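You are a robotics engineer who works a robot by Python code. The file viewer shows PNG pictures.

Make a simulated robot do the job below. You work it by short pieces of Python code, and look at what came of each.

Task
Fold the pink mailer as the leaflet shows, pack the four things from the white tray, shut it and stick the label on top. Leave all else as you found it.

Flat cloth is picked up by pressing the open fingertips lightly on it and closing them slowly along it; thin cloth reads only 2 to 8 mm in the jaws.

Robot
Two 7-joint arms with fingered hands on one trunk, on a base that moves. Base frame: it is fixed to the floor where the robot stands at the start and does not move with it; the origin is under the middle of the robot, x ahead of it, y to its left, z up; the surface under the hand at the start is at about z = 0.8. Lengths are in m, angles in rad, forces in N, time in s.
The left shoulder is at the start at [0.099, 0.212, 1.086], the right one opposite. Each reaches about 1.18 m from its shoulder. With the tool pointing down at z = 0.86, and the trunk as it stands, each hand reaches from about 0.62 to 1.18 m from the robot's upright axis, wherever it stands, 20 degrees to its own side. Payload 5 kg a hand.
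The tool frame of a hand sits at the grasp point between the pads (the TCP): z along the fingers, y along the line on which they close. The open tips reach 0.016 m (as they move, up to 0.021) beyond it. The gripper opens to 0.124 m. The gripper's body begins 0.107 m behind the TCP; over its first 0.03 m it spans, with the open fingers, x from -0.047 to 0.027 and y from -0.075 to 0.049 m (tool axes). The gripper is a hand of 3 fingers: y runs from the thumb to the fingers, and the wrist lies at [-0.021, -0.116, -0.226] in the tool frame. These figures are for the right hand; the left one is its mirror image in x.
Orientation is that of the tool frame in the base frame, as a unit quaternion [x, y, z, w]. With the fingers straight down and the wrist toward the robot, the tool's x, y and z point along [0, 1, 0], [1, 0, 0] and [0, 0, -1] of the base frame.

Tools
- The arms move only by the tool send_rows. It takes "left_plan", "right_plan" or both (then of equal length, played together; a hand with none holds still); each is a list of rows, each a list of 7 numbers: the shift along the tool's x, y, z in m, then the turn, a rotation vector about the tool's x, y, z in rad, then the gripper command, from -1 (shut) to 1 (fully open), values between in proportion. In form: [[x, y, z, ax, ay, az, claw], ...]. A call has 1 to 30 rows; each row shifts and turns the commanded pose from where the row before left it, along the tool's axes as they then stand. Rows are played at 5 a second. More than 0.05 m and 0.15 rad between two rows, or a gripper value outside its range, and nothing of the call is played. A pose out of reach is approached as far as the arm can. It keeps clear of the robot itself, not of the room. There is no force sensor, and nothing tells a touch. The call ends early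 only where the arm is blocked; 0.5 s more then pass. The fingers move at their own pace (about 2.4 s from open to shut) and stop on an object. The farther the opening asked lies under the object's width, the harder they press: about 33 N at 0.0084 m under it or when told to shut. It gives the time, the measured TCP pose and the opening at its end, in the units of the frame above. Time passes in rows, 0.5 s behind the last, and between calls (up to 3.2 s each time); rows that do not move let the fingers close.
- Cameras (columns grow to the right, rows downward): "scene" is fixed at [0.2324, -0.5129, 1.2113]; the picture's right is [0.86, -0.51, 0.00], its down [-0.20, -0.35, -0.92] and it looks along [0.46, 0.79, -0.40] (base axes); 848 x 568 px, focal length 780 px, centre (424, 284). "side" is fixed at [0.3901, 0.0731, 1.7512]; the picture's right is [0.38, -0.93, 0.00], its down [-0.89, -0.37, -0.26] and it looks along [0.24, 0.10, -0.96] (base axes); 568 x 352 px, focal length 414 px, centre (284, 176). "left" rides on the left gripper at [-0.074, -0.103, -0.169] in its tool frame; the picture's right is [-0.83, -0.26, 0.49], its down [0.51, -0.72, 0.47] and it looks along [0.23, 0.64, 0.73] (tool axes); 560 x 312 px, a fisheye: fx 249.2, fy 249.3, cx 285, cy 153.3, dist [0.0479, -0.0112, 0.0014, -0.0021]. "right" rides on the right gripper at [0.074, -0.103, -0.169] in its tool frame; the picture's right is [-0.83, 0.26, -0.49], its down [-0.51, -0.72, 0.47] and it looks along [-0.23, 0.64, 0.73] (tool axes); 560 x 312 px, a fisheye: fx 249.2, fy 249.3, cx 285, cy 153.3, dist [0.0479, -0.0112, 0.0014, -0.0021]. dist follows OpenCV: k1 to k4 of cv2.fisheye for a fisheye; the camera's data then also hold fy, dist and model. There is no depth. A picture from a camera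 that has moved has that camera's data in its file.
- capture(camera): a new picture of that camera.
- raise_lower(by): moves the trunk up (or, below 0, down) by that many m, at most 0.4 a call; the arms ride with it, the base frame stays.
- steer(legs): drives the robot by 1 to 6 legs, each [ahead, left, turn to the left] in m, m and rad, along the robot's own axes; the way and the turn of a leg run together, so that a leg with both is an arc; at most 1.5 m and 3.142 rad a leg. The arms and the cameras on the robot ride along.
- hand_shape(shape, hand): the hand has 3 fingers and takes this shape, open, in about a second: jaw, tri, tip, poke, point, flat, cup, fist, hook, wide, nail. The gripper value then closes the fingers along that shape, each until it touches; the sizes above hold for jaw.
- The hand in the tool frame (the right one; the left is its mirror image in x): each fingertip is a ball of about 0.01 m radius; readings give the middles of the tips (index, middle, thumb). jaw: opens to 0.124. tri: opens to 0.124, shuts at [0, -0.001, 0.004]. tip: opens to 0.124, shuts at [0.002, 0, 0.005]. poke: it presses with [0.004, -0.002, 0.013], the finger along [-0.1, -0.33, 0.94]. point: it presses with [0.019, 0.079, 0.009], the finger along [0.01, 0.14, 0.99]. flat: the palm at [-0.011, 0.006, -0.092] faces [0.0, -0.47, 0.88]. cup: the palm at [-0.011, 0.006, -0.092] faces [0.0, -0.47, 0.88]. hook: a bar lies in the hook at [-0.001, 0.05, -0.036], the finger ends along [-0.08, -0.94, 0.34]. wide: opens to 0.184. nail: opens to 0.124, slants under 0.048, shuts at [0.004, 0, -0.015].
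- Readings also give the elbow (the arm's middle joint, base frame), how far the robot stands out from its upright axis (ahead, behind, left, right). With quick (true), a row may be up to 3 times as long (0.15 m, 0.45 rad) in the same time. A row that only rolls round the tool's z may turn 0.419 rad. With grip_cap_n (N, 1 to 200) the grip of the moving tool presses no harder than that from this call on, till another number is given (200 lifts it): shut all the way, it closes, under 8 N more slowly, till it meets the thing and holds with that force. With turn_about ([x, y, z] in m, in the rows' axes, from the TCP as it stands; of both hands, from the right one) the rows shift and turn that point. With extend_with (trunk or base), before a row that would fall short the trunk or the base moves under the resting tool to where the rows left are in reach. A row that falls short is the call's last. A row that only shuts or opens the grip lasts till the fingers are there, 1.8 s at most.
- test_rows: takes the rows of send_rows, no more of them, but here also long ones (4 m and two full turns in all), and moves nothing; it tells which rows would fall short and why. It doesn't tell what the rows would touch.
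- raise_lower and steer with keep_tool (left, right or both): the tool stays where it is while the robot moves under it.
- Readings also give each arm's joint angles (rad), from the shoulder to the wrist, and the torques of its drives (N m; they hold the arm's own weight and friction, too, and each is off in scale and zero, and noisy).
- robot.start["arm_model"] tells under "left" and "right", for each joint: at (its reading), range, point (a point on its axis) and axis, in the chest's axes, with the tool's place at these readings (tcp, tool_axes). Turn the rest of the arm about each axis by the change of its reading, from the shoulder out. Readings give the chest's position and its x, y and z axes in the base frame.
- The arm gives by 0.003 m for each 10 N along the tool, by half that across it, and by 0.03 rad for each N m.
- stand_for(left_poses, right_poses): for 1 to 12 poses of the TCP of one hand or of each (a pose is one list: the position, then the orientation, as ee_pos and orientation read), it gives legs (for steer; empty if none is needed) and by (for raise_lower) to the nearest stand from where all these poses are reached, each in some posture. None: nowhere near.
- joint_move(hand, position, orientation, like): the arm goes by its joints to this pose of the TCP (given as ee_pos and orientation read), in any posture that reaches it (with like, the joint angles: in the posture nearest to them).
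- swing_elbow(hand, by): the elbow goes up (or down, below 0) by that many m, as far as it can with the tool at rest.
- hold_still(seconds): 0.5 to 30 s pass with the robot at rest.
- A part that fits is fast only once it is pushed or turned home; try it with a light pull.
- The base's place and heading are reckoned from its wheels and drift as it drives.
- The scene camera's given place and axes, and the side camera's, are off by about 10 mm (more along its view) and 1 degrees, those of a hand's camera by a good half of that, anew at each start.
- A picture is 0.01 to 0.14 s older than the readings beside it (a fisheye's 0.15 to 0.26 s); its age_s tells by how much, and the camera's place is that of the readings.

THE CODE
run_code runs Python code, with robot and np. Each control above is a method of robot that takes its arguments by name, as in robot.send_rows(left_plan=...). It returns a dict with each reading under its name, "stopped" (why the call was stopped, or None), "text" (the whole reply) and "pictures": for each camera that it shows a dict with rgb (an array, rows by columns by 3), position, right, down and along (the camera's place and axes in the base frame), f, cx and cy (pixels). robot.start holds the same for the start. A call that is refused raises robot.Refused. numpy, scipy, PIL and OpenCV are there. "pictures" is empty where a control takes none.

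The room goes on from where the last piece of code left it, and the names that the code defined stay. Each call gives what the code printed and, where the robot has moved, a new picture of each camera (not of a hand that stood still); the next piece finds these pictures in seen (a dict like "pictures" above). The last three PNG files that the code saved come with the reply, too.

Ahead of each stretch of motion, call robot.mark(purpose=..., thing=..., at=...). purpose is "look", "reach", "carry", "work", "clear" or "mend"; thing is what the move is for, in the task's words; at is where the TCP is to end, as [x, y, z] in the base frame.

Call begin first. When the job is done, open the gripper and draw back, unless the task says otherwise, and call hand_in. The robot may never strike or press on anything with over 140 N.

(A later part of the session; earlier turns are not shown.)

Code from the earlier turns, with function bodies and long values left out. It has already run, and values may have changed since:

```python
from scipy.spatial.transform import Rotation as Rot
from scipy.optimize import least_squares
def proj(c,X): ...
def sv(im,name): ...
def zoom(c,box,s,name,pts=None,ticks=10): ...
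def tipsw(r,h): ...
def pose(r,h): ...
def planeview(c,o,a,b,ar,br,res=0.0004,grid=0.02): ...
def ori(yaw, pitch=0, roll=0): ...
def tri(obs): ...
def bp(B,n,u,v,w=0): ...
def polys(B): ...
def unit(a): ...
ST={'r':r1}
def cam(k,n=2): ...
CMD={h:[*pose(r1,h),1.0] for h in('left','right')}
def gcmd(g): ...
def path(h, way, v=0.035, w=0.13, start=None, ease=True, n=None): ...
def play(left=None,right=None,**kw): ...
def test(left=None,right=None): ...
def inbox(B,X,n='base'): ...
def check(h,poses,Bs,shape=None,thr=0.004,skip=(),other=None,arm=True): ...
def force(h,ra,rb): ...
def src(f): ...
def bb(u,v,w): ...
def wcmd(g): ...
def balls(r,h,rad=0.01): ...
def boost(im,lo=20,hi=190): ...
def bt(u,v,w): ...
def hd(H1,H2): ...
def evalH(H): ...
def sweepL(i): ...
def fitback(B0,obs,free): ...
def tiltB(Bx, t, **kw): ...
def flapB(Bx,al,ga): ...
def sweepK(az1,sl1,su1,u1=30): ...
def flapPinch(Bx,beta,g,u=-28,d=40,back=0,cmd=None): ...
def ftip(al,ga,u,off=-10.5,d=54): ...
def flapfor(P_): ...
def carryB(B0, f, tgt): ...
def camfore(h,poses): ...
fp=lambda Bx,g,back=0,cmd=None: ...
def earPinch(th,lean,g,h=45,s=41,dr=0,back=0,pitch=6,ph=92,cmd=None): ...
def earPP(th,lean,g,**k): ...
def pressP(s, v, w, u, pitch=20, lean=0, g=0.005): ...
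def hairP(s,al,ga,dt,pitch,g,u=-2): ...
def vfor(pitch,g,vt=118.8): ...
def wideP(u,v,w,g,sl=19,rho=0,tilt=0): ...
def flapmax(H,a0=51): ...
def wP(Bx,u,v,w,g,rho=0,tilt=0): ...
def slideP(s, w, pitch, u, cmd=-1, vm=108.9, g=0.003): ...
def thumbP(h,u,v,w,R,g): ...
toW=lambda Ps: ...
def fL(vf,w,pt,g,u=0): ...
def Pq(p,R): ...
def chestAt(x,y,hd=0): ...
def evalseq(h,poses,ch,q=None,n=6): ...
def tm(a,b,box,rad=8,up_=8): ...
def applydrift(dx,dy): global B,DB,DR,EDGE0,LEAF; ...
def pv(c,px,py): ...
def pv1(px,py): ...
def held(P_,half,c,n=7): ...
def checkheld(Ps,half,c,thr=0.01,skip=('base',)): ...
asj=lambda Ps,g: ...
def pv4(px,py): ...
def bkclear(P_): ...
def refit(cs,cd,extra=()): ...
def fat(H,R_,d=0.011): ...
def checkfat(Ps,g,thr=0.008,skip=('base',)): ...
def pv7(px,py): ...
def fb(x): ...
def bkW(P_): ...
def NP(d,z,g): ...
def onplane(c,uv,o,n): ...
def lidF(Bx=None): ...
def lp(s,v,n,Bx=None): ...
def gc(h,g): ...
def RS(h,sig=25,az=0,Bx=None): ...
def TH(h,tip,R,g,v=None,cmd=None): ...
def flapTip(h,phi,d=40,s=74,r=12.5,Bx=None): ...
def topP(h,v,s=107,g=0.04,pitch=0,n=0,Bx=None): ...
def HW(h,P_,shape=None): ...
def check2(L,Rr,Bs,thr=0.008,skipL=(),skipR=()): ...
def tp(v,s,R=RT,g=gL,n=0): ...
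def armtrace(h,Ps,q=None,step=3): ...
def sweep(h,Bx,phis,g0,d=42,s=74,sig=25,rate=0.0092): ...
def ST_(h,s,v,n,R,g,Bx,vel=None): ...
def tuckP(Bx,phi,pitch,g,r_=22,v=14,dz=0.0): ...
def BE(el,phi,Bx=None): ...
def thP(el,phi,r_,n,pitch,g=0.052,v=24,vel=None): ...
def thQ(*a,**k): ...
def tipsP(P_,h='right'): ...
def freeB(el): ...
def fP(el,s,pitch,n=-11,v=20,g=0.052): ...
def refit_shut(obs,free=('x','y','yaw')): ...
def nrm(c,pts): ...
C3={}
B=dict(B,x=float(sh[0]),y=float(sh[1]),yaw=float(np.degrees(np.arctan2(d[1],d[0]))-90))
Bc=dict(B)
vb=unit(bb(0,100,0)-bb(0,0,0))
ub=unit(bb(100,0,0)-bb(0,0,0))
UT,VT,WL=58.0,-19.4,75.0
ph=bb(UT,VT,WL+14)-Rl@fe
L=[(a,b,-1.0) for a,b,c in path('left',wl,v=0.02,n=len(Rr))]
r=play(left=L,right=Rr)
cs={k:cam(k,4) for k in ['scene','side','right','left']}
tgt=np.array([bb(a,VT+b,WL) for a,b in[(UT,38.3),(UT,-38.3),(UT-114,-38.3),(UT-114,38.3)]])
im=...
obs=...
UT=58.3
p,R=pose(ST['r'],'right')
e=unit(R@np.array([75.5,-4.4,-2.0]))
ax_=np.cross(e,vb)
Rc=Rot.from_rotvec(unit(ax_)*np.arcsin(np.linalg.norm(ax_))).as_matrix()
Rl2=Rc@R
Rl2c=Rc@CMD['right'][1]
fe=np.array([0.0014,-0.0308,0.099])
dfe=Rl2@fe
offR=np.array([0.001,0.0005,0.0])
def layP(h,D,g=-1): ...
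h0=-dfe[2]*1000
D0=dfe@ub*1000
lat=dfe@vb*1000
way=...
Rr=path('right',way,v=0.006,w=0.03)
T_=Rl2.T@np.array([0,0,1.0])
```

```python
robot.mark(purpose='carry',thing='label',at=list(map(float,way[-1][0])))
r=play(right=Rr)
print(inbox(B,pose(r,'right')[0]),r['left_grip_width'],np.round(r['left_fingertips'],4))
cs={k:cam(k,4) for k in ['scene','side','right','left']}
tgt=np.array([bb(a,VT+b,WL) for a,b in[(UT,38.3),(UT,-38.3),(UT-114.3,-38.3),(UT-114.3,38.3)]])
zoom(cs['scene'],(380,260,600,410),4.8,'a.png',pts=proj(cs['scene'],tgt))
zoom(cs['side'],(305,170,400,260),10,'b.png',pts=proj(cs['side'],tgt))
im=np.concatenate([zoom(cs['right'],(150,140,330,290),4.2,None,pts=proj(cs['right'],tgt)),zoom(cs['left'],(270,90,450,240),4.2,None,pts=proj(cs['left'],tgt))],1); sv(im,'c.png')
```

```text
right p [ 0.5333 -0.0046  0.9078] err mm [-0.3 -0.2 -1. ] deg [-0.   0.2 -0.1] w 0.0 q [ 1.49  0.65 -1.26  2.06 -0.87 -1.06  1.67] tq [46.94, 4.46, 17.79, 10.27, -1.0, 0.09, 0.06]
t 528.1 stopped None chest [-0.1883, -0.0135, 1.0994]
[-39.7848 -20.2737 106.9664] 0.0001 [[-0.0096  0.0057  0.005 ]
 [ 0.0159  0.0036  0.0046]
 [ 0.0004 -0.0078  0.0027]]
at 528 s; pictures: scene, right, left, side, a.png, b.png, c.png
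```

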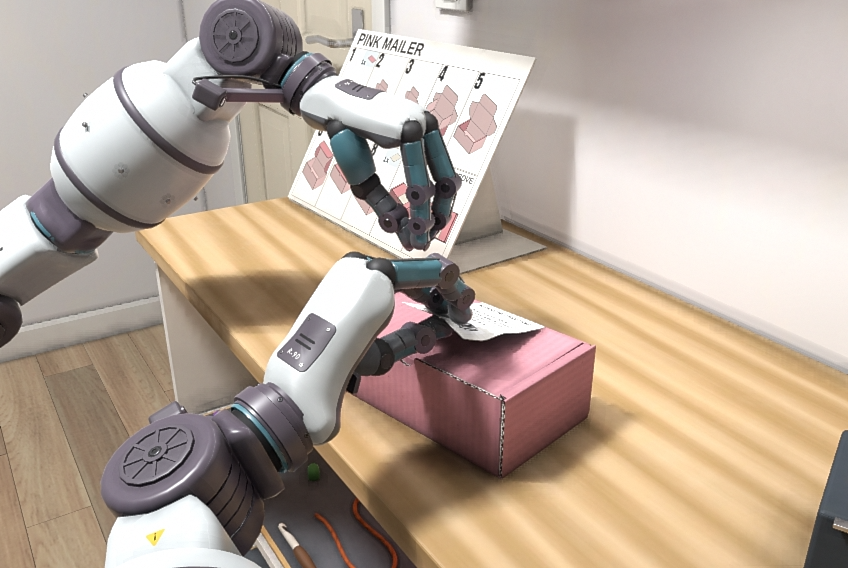

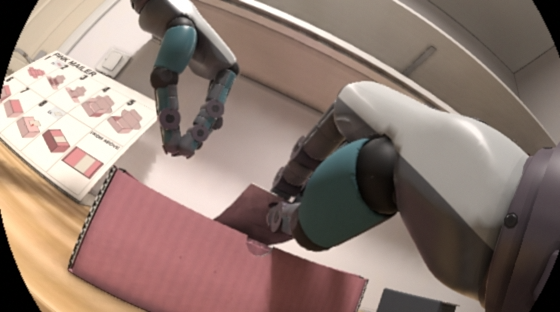

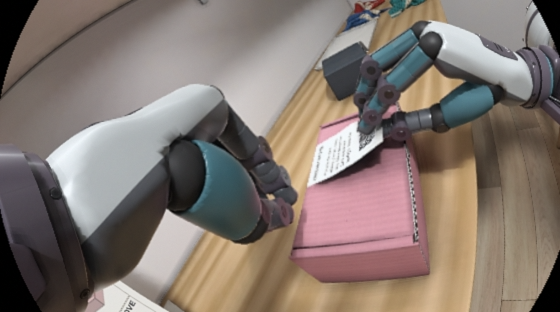

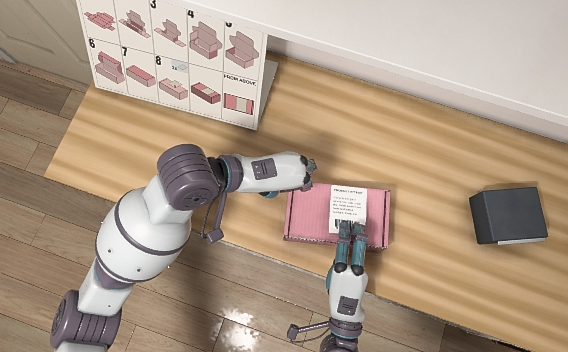

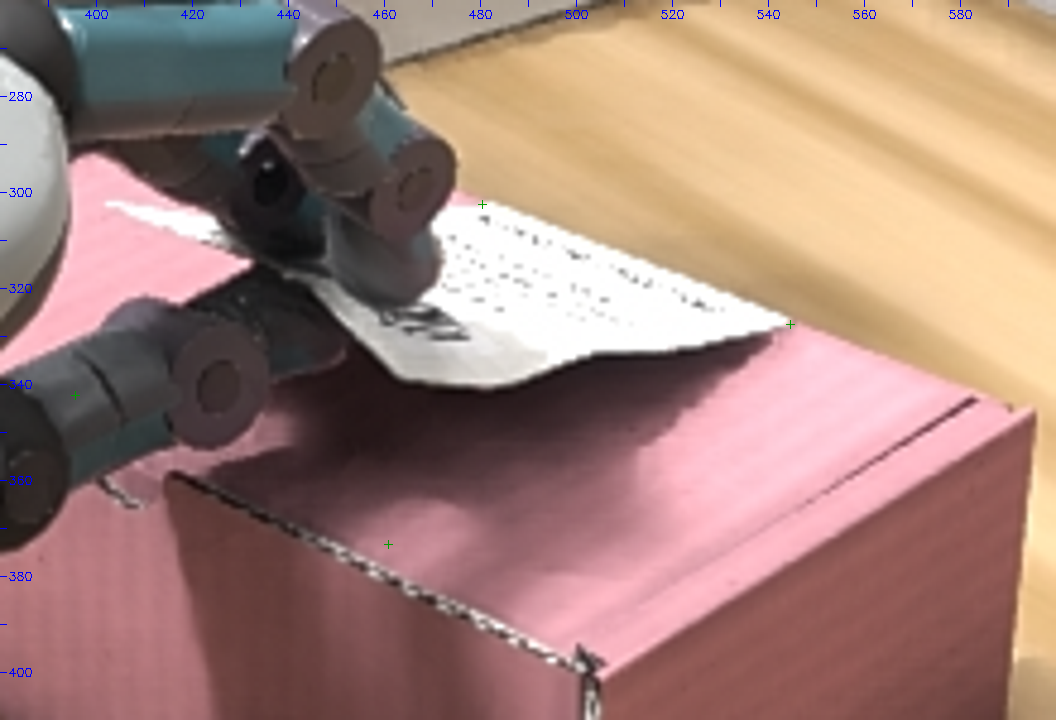

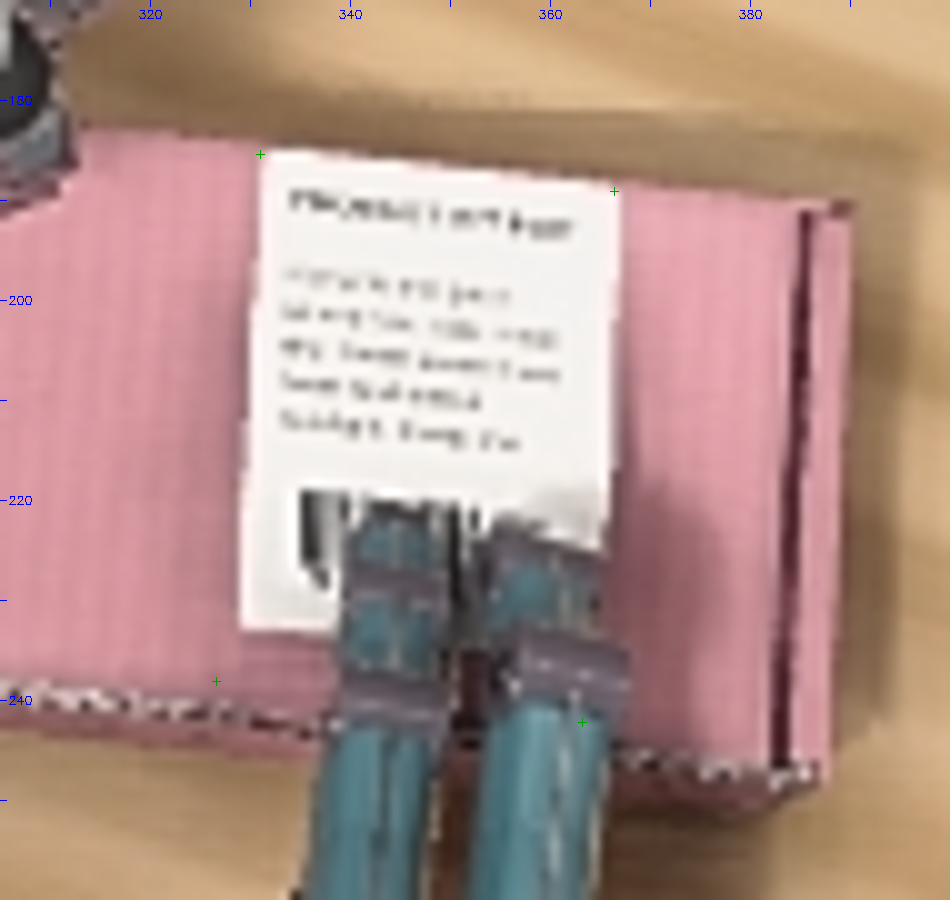

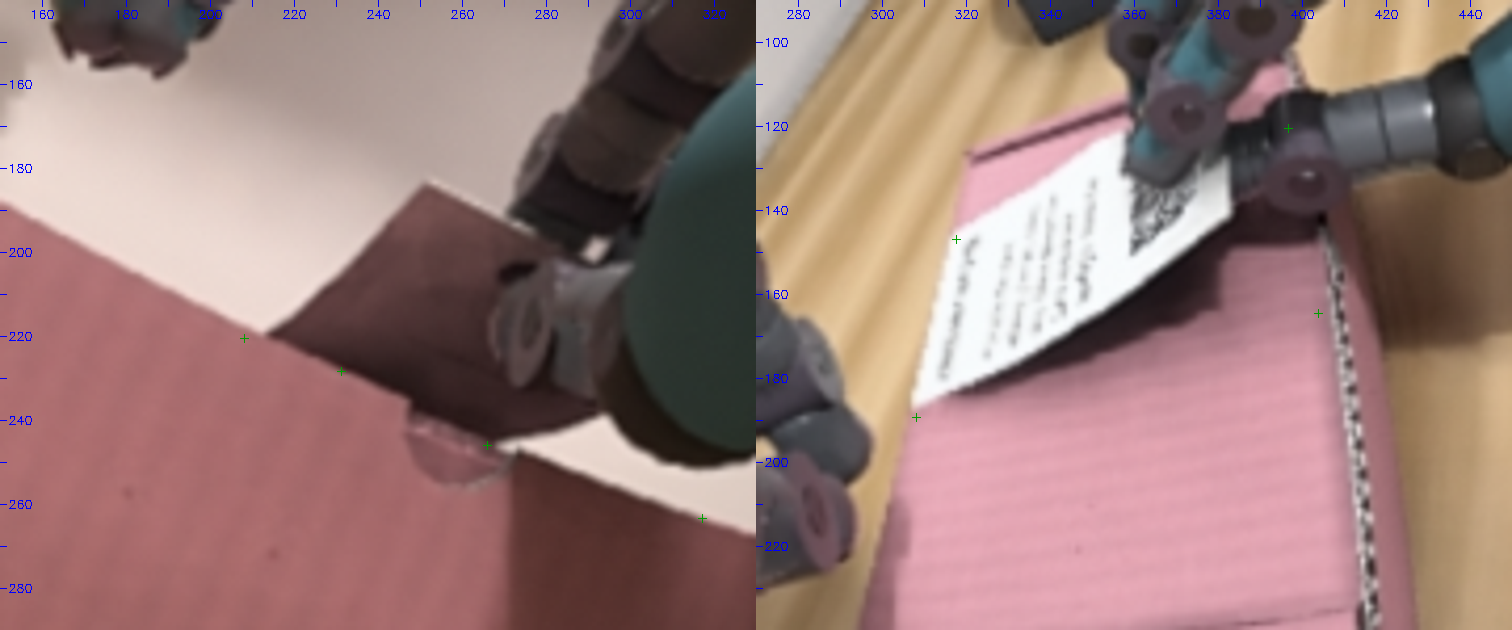

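```python
RLp=ori(-52,9)
pP=bb(37,VT,88)
wl=[(bb(38,15,116),ori(-52,12),-1),(bb(37,VT,101),RLp,-1),(bb(37,VT,94)+(0.006,)[0]*0,RLp,-1,0.006),(pP,RLp,-1,0.004)]
L=path('left',wl,v=0.02)
pR,RR_,gR=CMD['right'][:3]
Rr=[(pR,RR_,-1)]*(len(L)-4)+path('right',[(pR+ub*0.001+np.array([0,0,-0.002]),RR_,-1)],n=4,ease=False)
check('left',L,Bc,shape='jaw',thr=0.03,skip=tuple(polys(Bc)),other=[HW('right',P_) for P_ in Rr]); print(min(camfore('left',L)),len(L))
test(left=L,right=Rr)
robot.mark(purpose='work',thing='label: press its far end on the lid',at=list(map(float,pP)))
r=play(left=L[:-3],right=Rr[:-3]); ra=r
r=play(left=L[-3:],right=Rr[-3:])
print(force('left',ra,r),inbox(B,tipsw(r,'left')))
cs={k:cam(k,3) for k in ['scene','side','right','left']}
zoom(cs['scene'],(380,240,600,410),4.8,'a.png',pts=proj(cs['scene'],tgt))
zoom(cs['side'],(305,170,400,260),10,'b.png',pts=proj(cs['side'],tgt))
im=np.concatenate([zoom(cs['right'],(150,120,330,270),4.2,None),zoom(cs['left'],(240,120,420,270),4.2,None,pts=proj(cs['left'],tgt))],1); sv(im,'c.png')
```

```text
left 10 {}
   q range [ 1.5   0.4  -0.6   1.56  1.07 -1.4  -0.28] [ 1.62  0.53 -0.39  1.7   1.19 -1.34 -0.19]
104 10
every row is in reach
left fingertips at the last pose, as now bent (base frame): [[0.603, 0.006, 0.884], [0.621, 0.023, 0.885], [0.601, 0.023, 0.884]]
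right fingertips at the last pose, as now bent (base frame): [[0.539, 0.005, 0.911], [0.544, -0.019, 0.912], [0.534, -0.004, 0.897]]
left p [0.6054 0.0165 0.8979] err mm [-1.6 -0.4 -1.3] deg [-0.   0.2 -0.1] w 0.0001 q [ 1.61  0.38 -0.56  1.56  1.05 -1.41 -0.2 ] tq [42.22, 1.43, 16.23, 9.31, 0.28, 1.67, -0.02]
right p [ 0.5332 -0.0044  0.9076] err mm [-0.7 -0.  -0.7] deg [-0.   0.1 -0.2] w 0.0 q [ 1.49  0.65 -1.26  2.06 -0.87 -1.06  1.67] tq [48.06, 5.3, 17.76, 10.65, -1.13, -0.03, 0.16]
t 530.0 stopped None chest [-0.1883, -0.0134, 1.0994]
left p [0.605  0.017  0.8929] err mm [-2.   0.1  4.1] deg [-0.3 -0.1 -0.2] w 0.0001 q [ 1.6   0.38 -0.56  1.56  1.05 -1.4  -0.21] tq [35.24, 2.04, 10.93, 7.15, -0.17, 0.49, -0.12]
right p [ 0.5333 -0.0033  0.9077] err mm [-1.3  0.9  0.9] deg [-0.   0.1 -0.2] w 0.0 q [ 1.49  0.65 -1.26  2.05 -0.87 -1.06  1.67] tq [48.45, 4.78, 16.96, 11.57, -1.17, 0.1, 0.07]
t 531.1 stopped None chest [-0.1887, -0.0135, 1.0996]
[-0.4  1.3  9.6] [[ 28.6153 -28.3394  88.0765]
 [ 51.4172 -16.7251  88.0664]
 [ 33.4135 -12.8345  88.5325]]
at 531 s; pictures: scene, left, side, a.png, b.png, c.png
```

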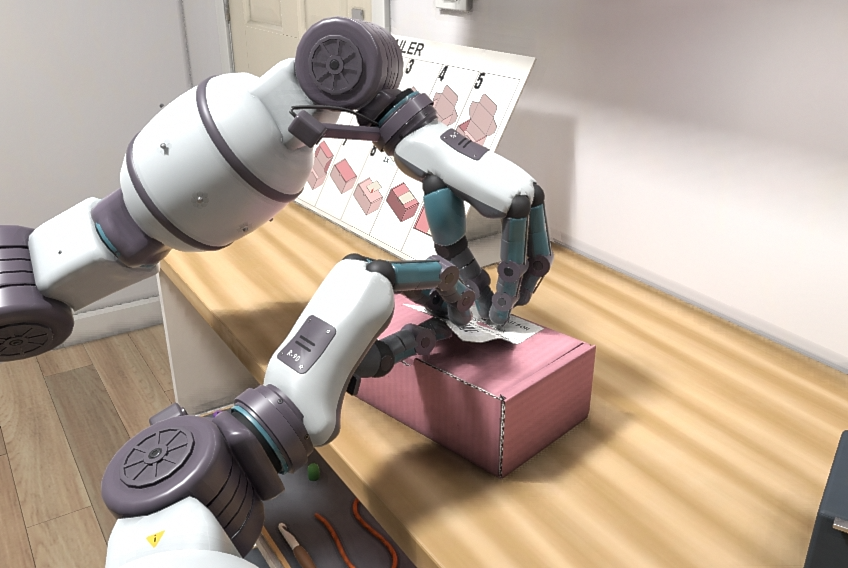

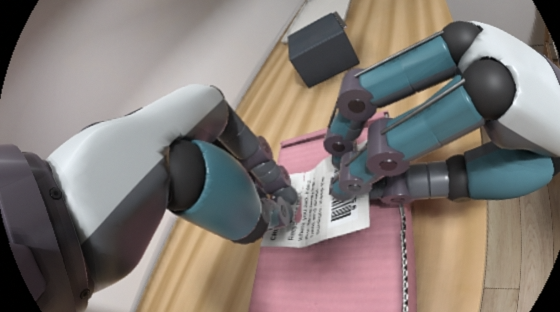

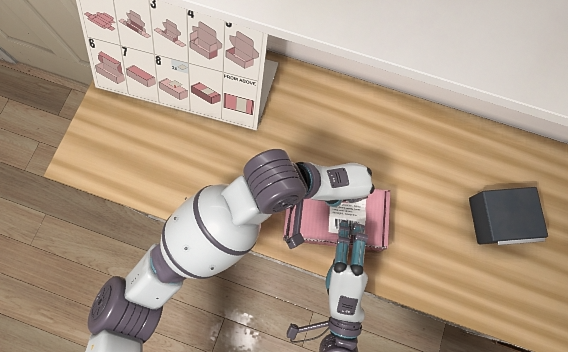

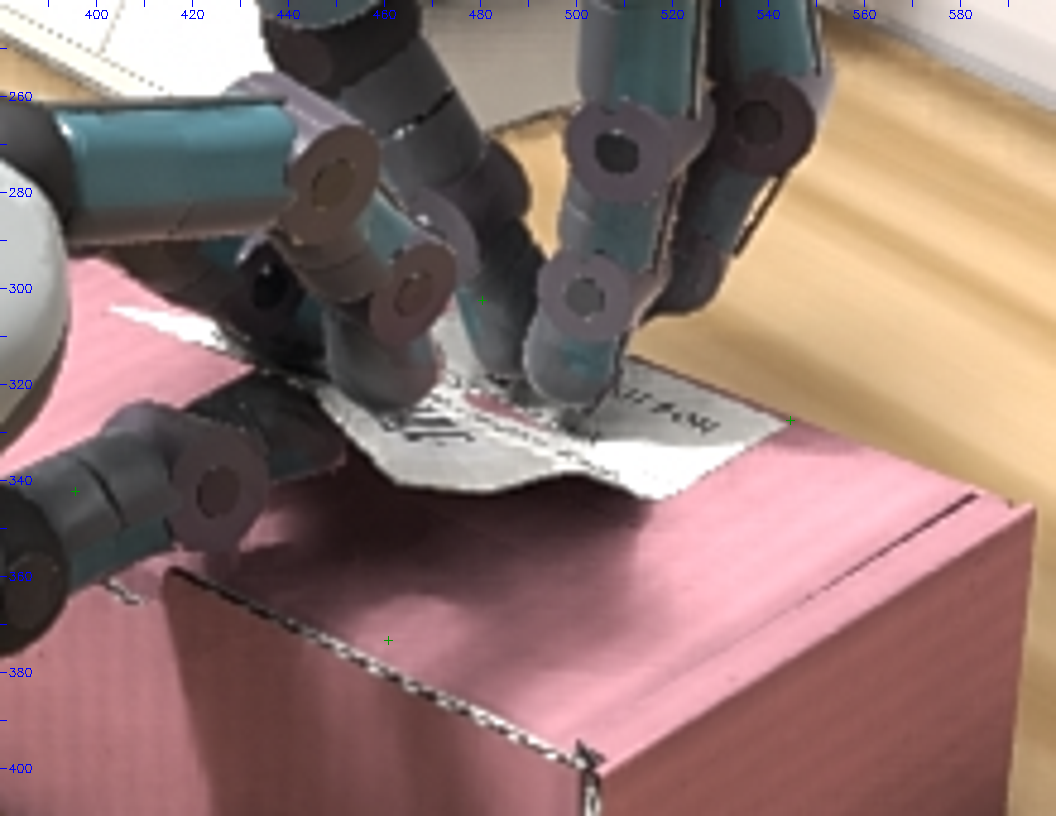

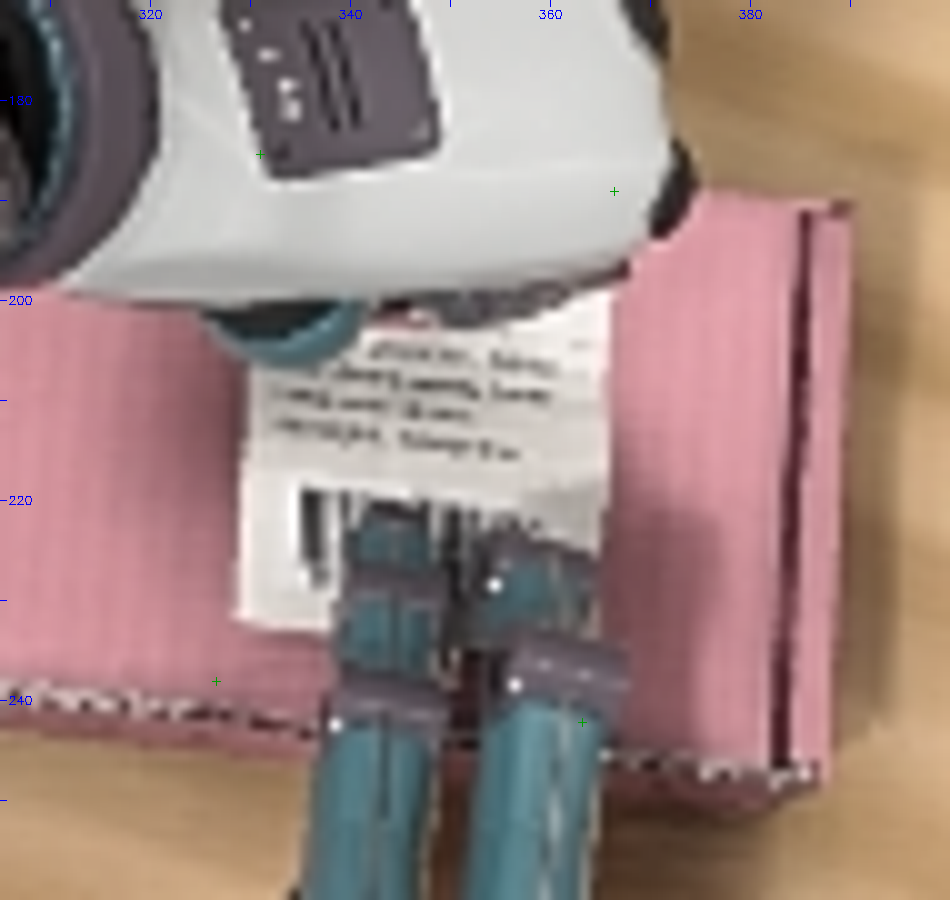

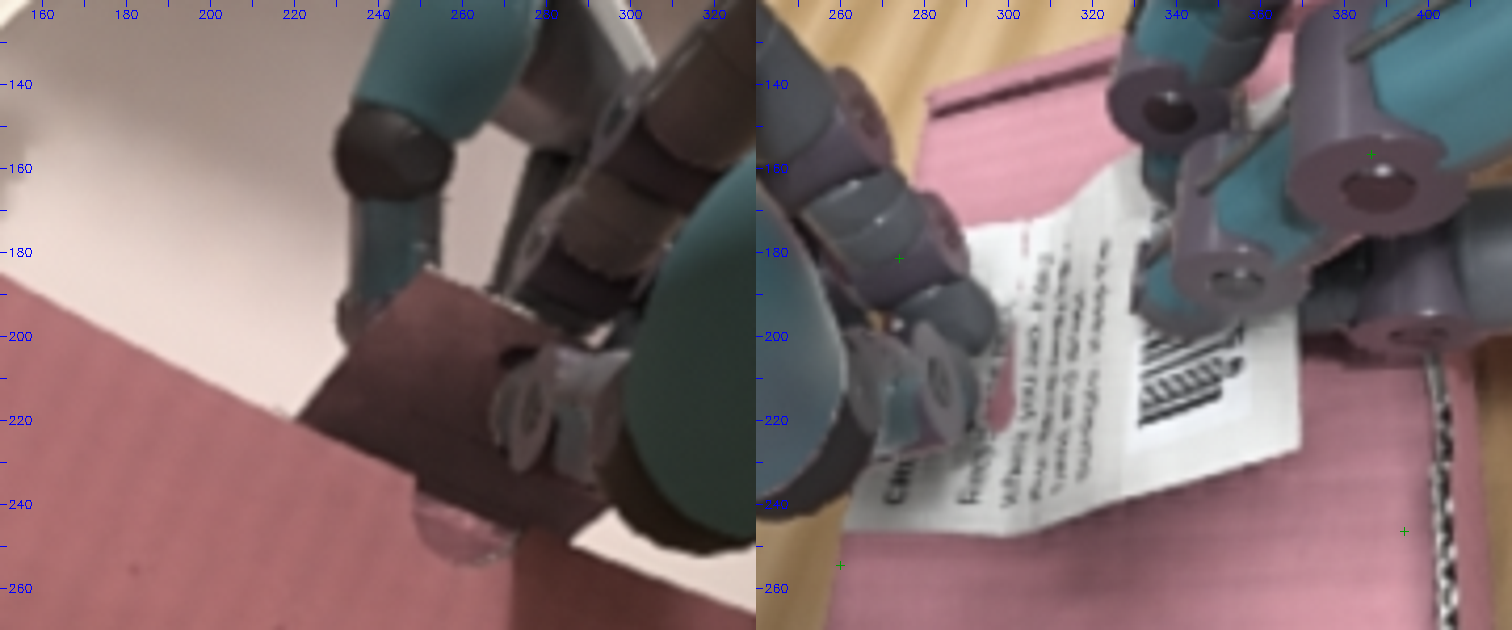

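```python
pR,RR_,gR=CMD['right'][:3]; yR=RR_[:,1]
g1=gcmd(0.016)
Rr=[(pR+yR*0.003,RR_,gcmd(0.008)),(pR+yR*0.006,RR_,g1),(pR+yR*0.008,RR_,g1),(pR+yR*0.008,RR_,g1)]
pE=pR+yR*0.008-ub*0.045
Rr+=path('right',[(pE,RR_,gcmd(0.02))],v=0.009,start=Rr[-1])
check('right',Rr[2:],Bc,thr=0.012)
robot.mark(purpose='clear',thing='label',at=list(map(float,pE)))
r=play(right=Rr,grip_cap_n=200)
cs={k:cam(k,3) for k in ['scene','side','right','left']}
zoom(cs['scene'],(380,240,600,410),4.8,'a.png',pts=proj(cs['scene'],tgt))
zoom(cs['side'],(305,170,400,260),10,'b.png',pts=proj(cs['side'],tgt))
im=np.concatenate([zoom(cs['right'],(150,120,330,270),4.2,None),zoom(cs['left'],(240,120,420,270),4.2,None,pts=proj(cs['left'],tgt))],1); sv(im,'c.png')
```

```text
right 8 {'thumb/front': (8.6, 0), 'thumb/lid': (8.4, 0), 'thumb/tuck': (8.4, 0)}
   q range [ 1.46  0.65 -1.26  2.05 -0.87 -1.1   1.64] [ 1.5   0.7  -1.25  2.16 -0.86 -1.05  1.67]
right p [ 0.4924 -0.0156  0.9146] err mm [-1.3  0.4  0.2] deg [-0.   0.1 -0.2] w 0.0197 q [ 1.47  0.7  -1.27  2.16 -0.87 -1.11  1.64] tq [45.6, 6.23, 17.06, 11.11, -0.99, 0.11, 0.09]
t 534.4 stopped None chest [-0.1887, -0.0134, 1.0992]
at 535 s; pictures: scene, right, side, a.png, b.png, c.png
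```

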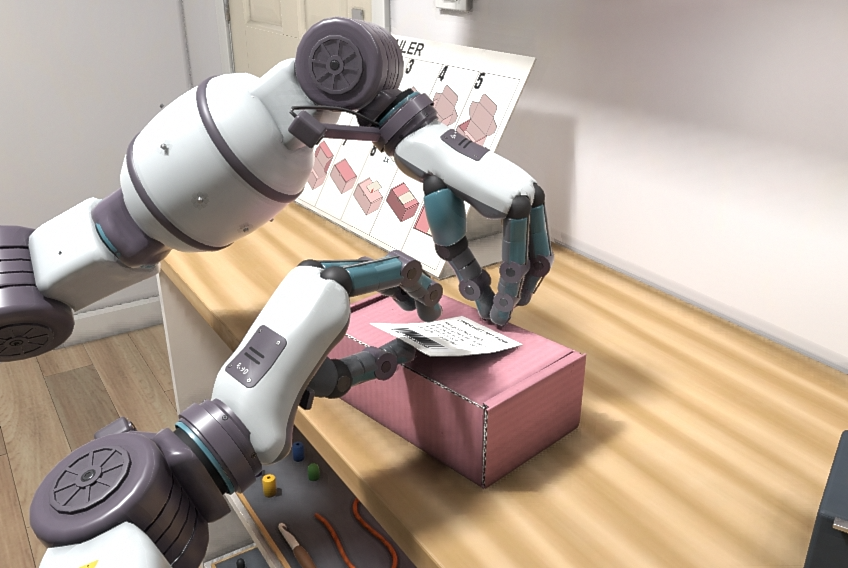

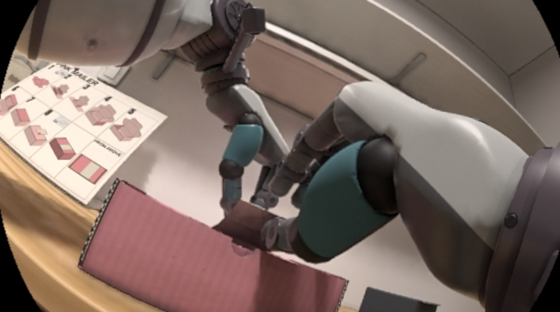

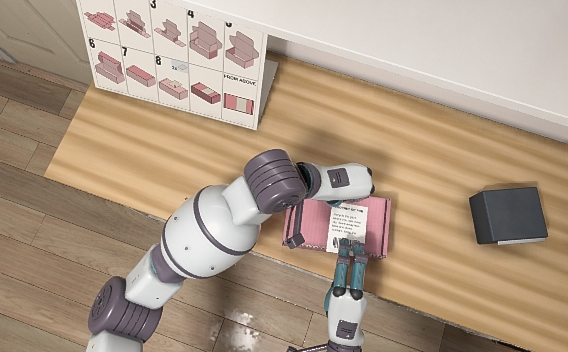

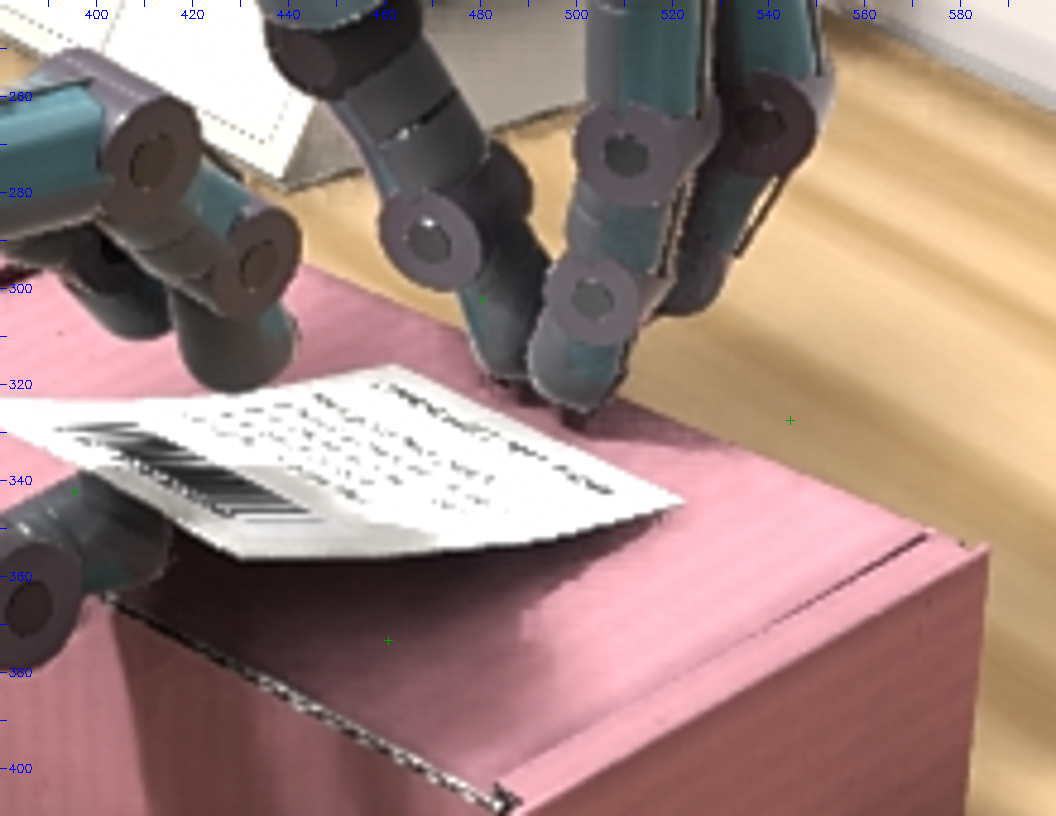

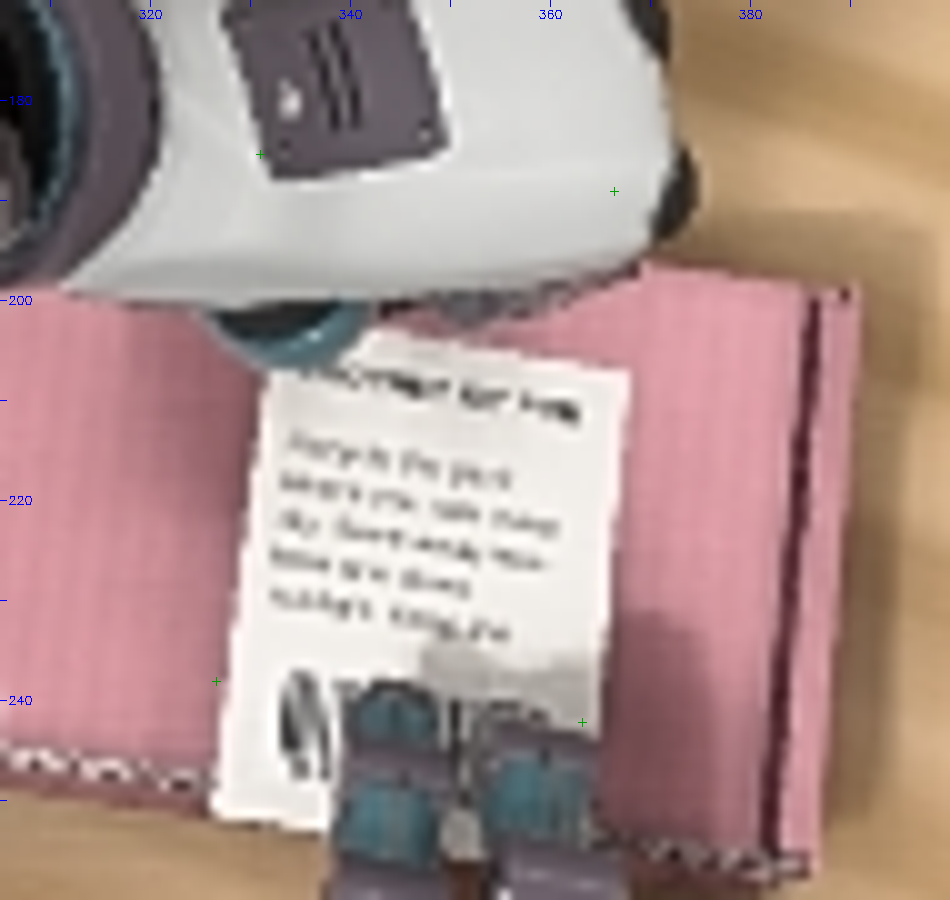

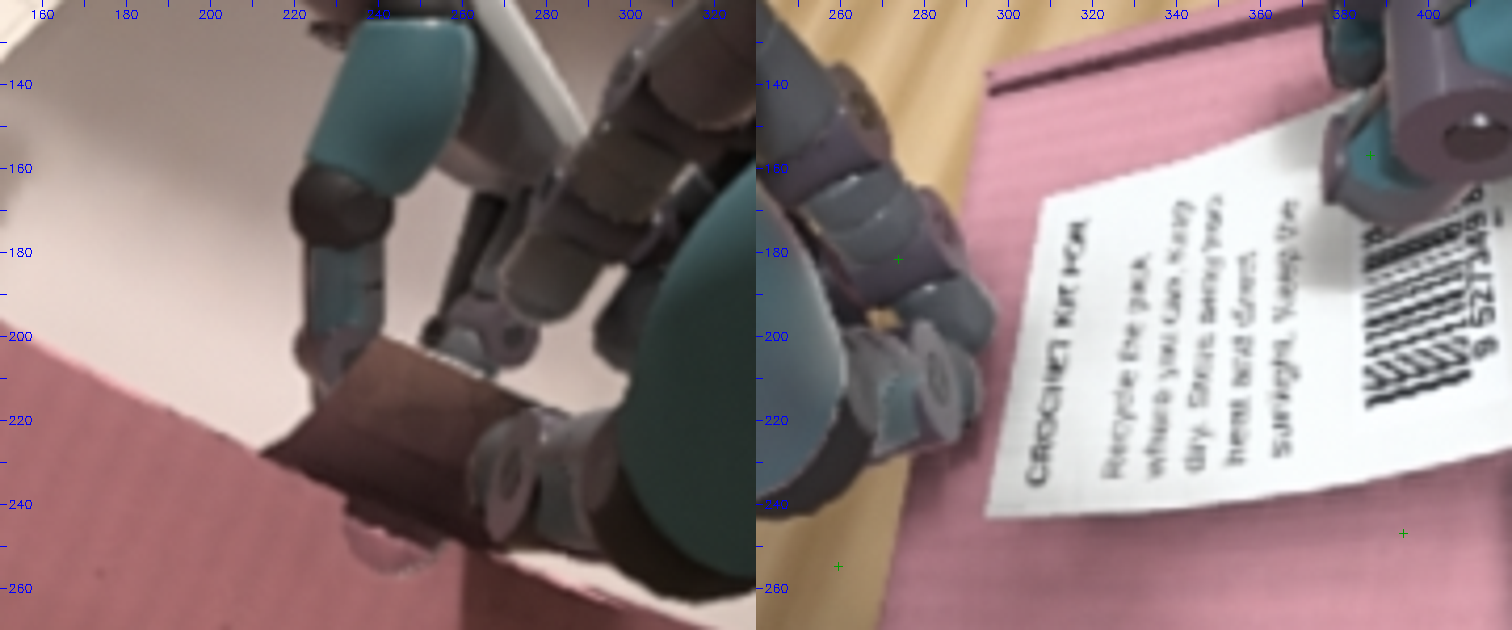

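```python
r=ST['r']; p,R=pose(r,'right')
print(np.round(r['right_fingertips'],4), np.round(r['left_fingertips'],4), pose(r,'left')[0], force('left',ra,r))
zoom(cs['scene'],(340,290,600,500),4,'a.png')
zoom(cs['side'],(275,180,400,275),8,'b.png')
im=np.concatenate([zoom(cs['right'],(195,170,315,270),7,None,pts=proj(cs['right'],np.array([p+R@np.array([0.0383,-0.0122,-0.0098]),tipsw(r,'right')[2]]))),zoom(cs['left'],(370,130,490,230),7,None)],1); sv(im,'c.png')
```

```text
[[ 0.0077  0.0189  0.0053]
 [-0.016   0.019   0.0048]
 [ 0.0003 -0.0209  0.0044]] [[-0.0096  0.0057  0.005 ]
 [ 0.0159  0.0036  0.0046]
 [ 0.0001 -0.006   0.0021]] [0.6049 0.0166 0.8927] [-0.2  0.4  8.2]
at 535 s; pictures: a.png, b.png, c.png
```

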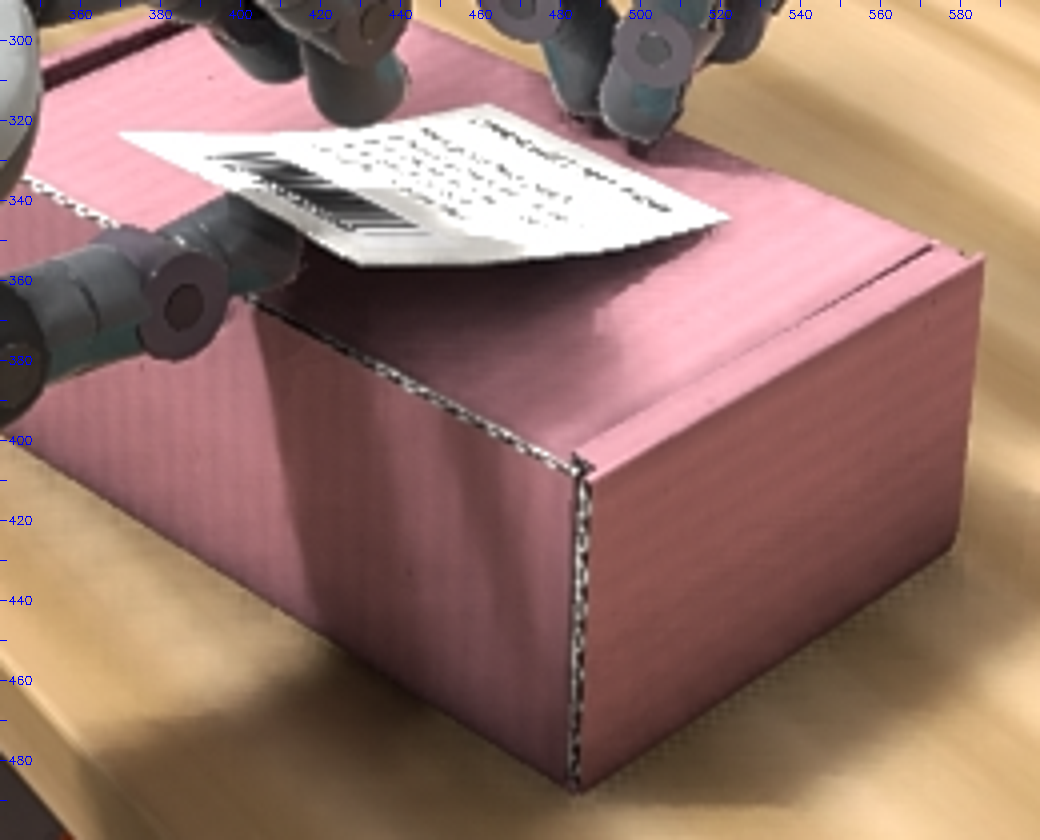

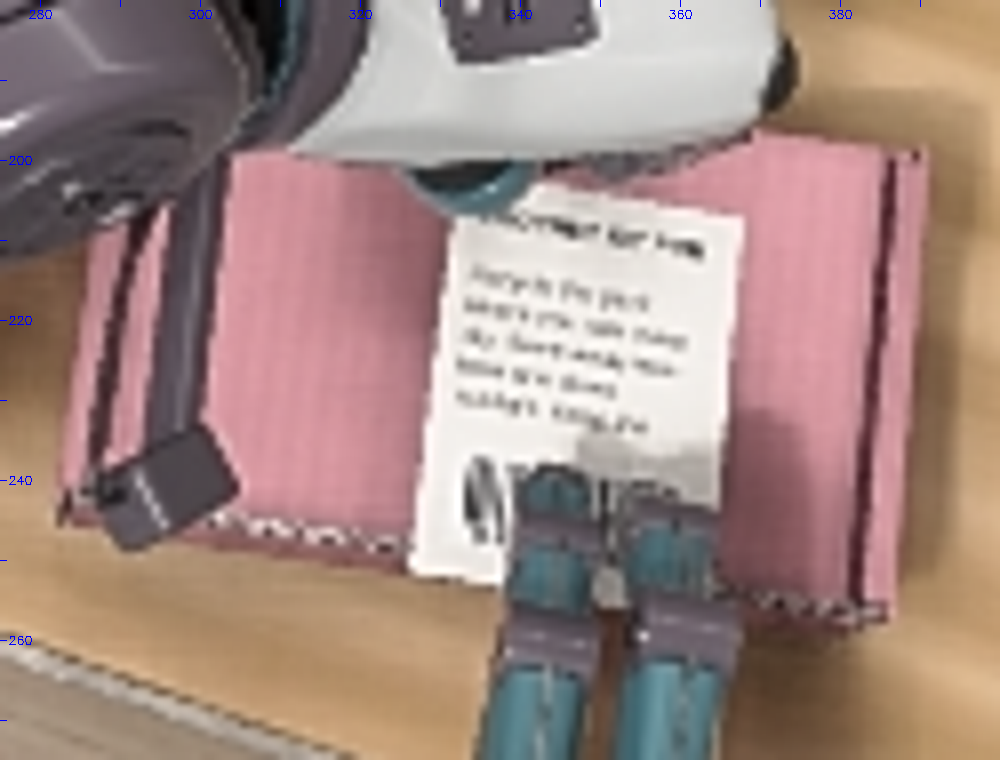

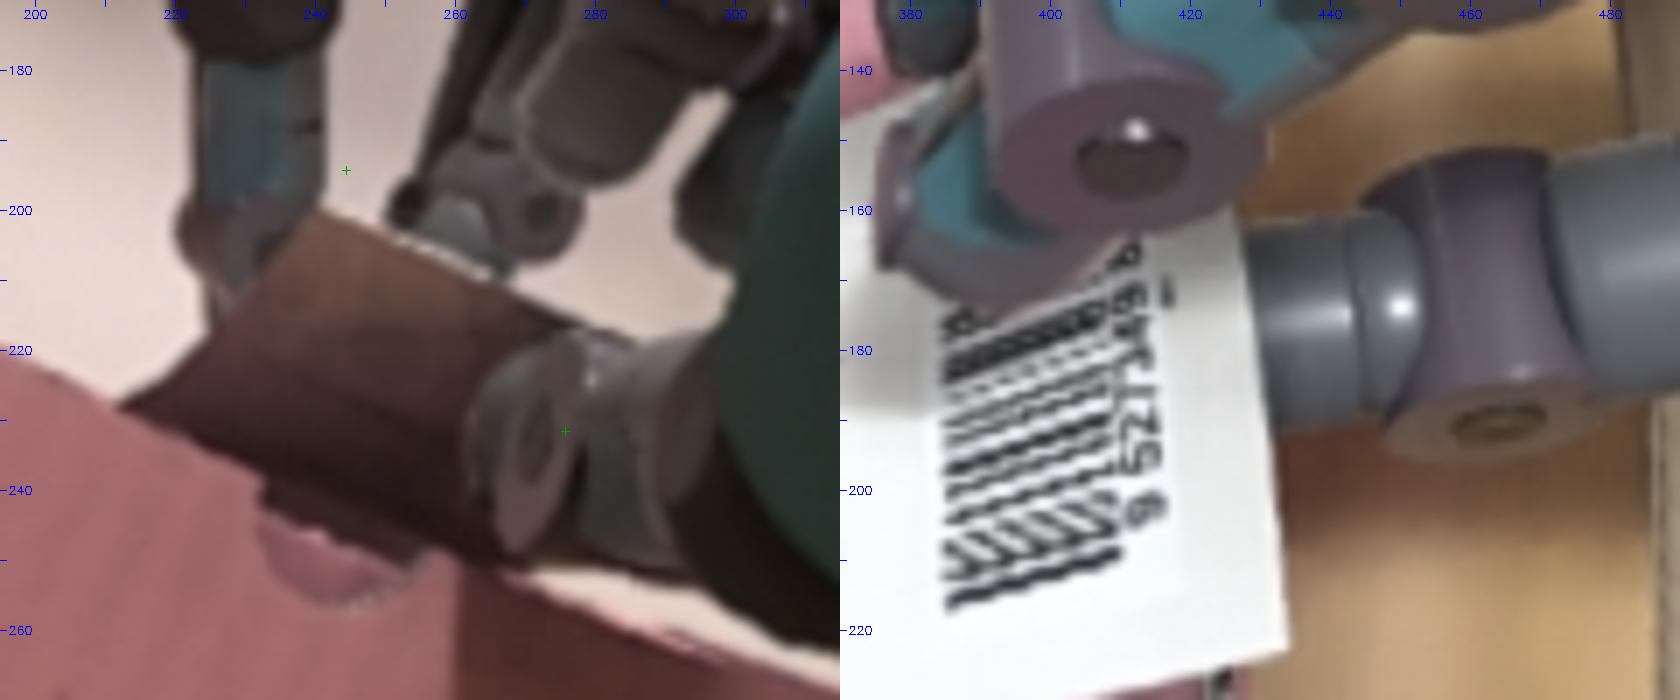

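```python
Bold=dict(B)
ref={'BL':(62.7,108.5,74),'BR':(62.7,-108.5,74),'FR':(-62.7,-108.5,74),'FL':(-62.7,108.5,74)}
ref={k:inbox(Bold,C3[k]) for k in ref}; print(ref)
def fitbox(obs):
    def f(x):
        Bx=dict(B,x=x[0],y=x[1],yaw=x[2]); return np.concatenate([proj(c,bp(Bx,'base',*ref[k]))[0]-uv for c,k,uv in obs])
    s=least_squares(f,[B['x'],B['y'],B['yaw']],x_scale=[.001,.001,1]); print(np.round(s.x,4),np.round(s.fun,1)); return dict(B,x=float(s.x[0]),y=float(s.x[1]),yaw=float(s.x[2]))
B=fitbox([(cs['scene'],'BR',(586.3,354)),(cs['scene'],'FR',(488.3,410)),(cs['side'],'BR',(391,198.3)),(cs['side'],'FR',(386.3,256.8)),(cs['side'],'FL',(282.8,242))]); Bc=dict(B)
print(inbox(Bold,bb(0,0,0)))
obs={'nl':[(cs['right'],(240,199.5)),(cs['side'],(326.2,251.7)),(cs['scene'],(370,323)),(cs['left'],(434,222.7))],
'nr':[(cs['scene'],(429.5,356.2)),(cs['side'],(363.5,256.5))],
'fr':[(cs['side'],(368,207)),(cs['scene'],(523,344.5)),(cs['left'],(308.3,166.7))],
'fl':[(cs['scene'],(462,315.5)),(cs['left'],(294.7,243))]}
for k,o in obs.items():
    X,e=tri(o); print(k,np.round(inbox(B,X),1),e,'tool',np.round(R.T@(X-p)*1000,1))
print(inbox(B,tipsw(r,'right')),inbox(B,tipsw(r,'left')))
```

```text
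{'BL': array([ 62.7538, 108.2834,  73.7977]), 'BR': array([  62.62  , -109.1397,   74.0122]), 'FR': array([ -62.62  , -108.0317,   73.7878]), 'FL': array([-62.7538, 108.888 ,  73.3207])}
[ 0.5521  0.0207 13.9969] [ 0.3 -0.1 -0.2 -0.1  0.3 -0.2  0.1 -0.  -0.2  0.3]
[-14.8255  -0.9627   0.    ]
nl [-71.2  17.8 104.2] [1.1, 0.8, 0.6, 3.1] tool [ 38.  -12.5  -1.4]
nr [-72.1 -55.6 102.9] [1.0, 0.4] tool [-35.4 -10.2  -1.5]
fr [ 35.1 -62.2  76.2] [0.7, 1.0, 1.5] tool [-41.   -1.9 108.7]
fl [36.4 12.1 77.2] [0.5, 0.7] tool [ 33.4  -4.4 109.2]
[[-55.6783 -14.0927 130.4138]
 [-56.6272 -37.7634 129.5505]
 [-69.0664 -19.436   92.5744]] [[ 43.9965 -26.5136  87.8765]
 [ 66.4643 -14.2655  87.8664]
 [ 48.0238 -11.6049  88.8256]]
at 535 s; pictures: none, as the robot has not moved
```

```python
vb=unit(bb(0,100,0)-bb(0,0,0)); ub=unit(bb(100,0,0)-bb(0,0,0))
pL,RL=CMD['left'][:2]; gL=wcmd(0.05)
RLq=ori(B['yaw']-66,3)
L=path('left',[(pL+np.array([0,0,0.022]),RL,-1),(bb(42,45,128),RLq,gL)],v=0.018)
pR,RR_,gR=CMD['right'][:3]
Rr=[(pR,RR_,gR)]*2+[(pR,RR_,-1)]*(len(L)-2)
print(len(L)); test(left=L); print(min(camfore('left',L)))
robot.mark(purpose='mend',thing='label: pinch it again',at=list(map(float,pR)))
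r=play(left=L,right=Rr,grip_cap_n=12)
r=play(right=[(pR,RR_,-1)])
print(np.round(r['right_fingertips'],4),np.round(r['left_fingertips'],4),r['left_grip_width'])
cs={k:cam(k,3) for k in ['scene','side','right','left']}
zoom(cs['scene'],(340,260,600,440),4,'a.png')
zoom(cs['side'],(305,180,400,275),10,'b.png')
im=np.concatenate([zoom(cs['right'],(175,140,335,280),4.6,None),zoom(cs['left'],(270,90,480,230),4.6,None)],1); sv(im,'c.png')
```

```text
6
every row is in reach
left fingertips at the last pose, as now bent (base frame): [[0.577, 0.064, 0.923], [0.596, 0.081, 0.924], [0.577, 0.079, 0.926]]
103
left p [0.5805 0.0733 0.9276] err mm [-1.5 -1.2 -1.2] deg [-0.1 -0.1 -0.2] w 0.0466 q [ 1.66  0.45 -0.55  1.6   1.11 -1.56 -0.18] tq [40.98, 3.27, 16.36, 8.6, 0.21, 1.49, -0.01]
right p [ 0.4922 -0.0159  0.9146] err mm [-1.5  0.1  0.2] deg [-0.   0.2 -0.1] w 0.0009 q [ 1.47  0.7  -1.27  2.16 -0.87 -1.11  1.64] tq [44.98, 6.69, 16.95, 10.26, -1.11, 0.03, 0.26]
t 537.1 stopped None chest [-0.1904, -0.0133, 1.0995]
right p [ 0.4923 -0.0159  0.9145] err mm [-1.4  0.1  0.1] deg [-0.   0.2 -0.1] w 0.0002 q [ 1.47  0.7  -1.27  2.16 -0.87 -1.11  1.64] tq [44.61, 5.75, 16.92, 10.94, -1.17, 0.01, -0.01]
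t 537.4 stopped None chest [-0.1904, -0.0133, 1.0995]
[[ 0.0091  0.0032  0.0043]
 [-0.0154  0.0058  0.005 ]
 [ 0.0005 -0.0114  0.0021]] [[-0.0089  0.0336  0.0054]
 [ 0.0162  0.0351  0.0047]
 [-0.0004 -0.0359  0.0042]] 0.0466
at 537 s; pictures: scene, right, left, side, a.png, b.png, c.png
```

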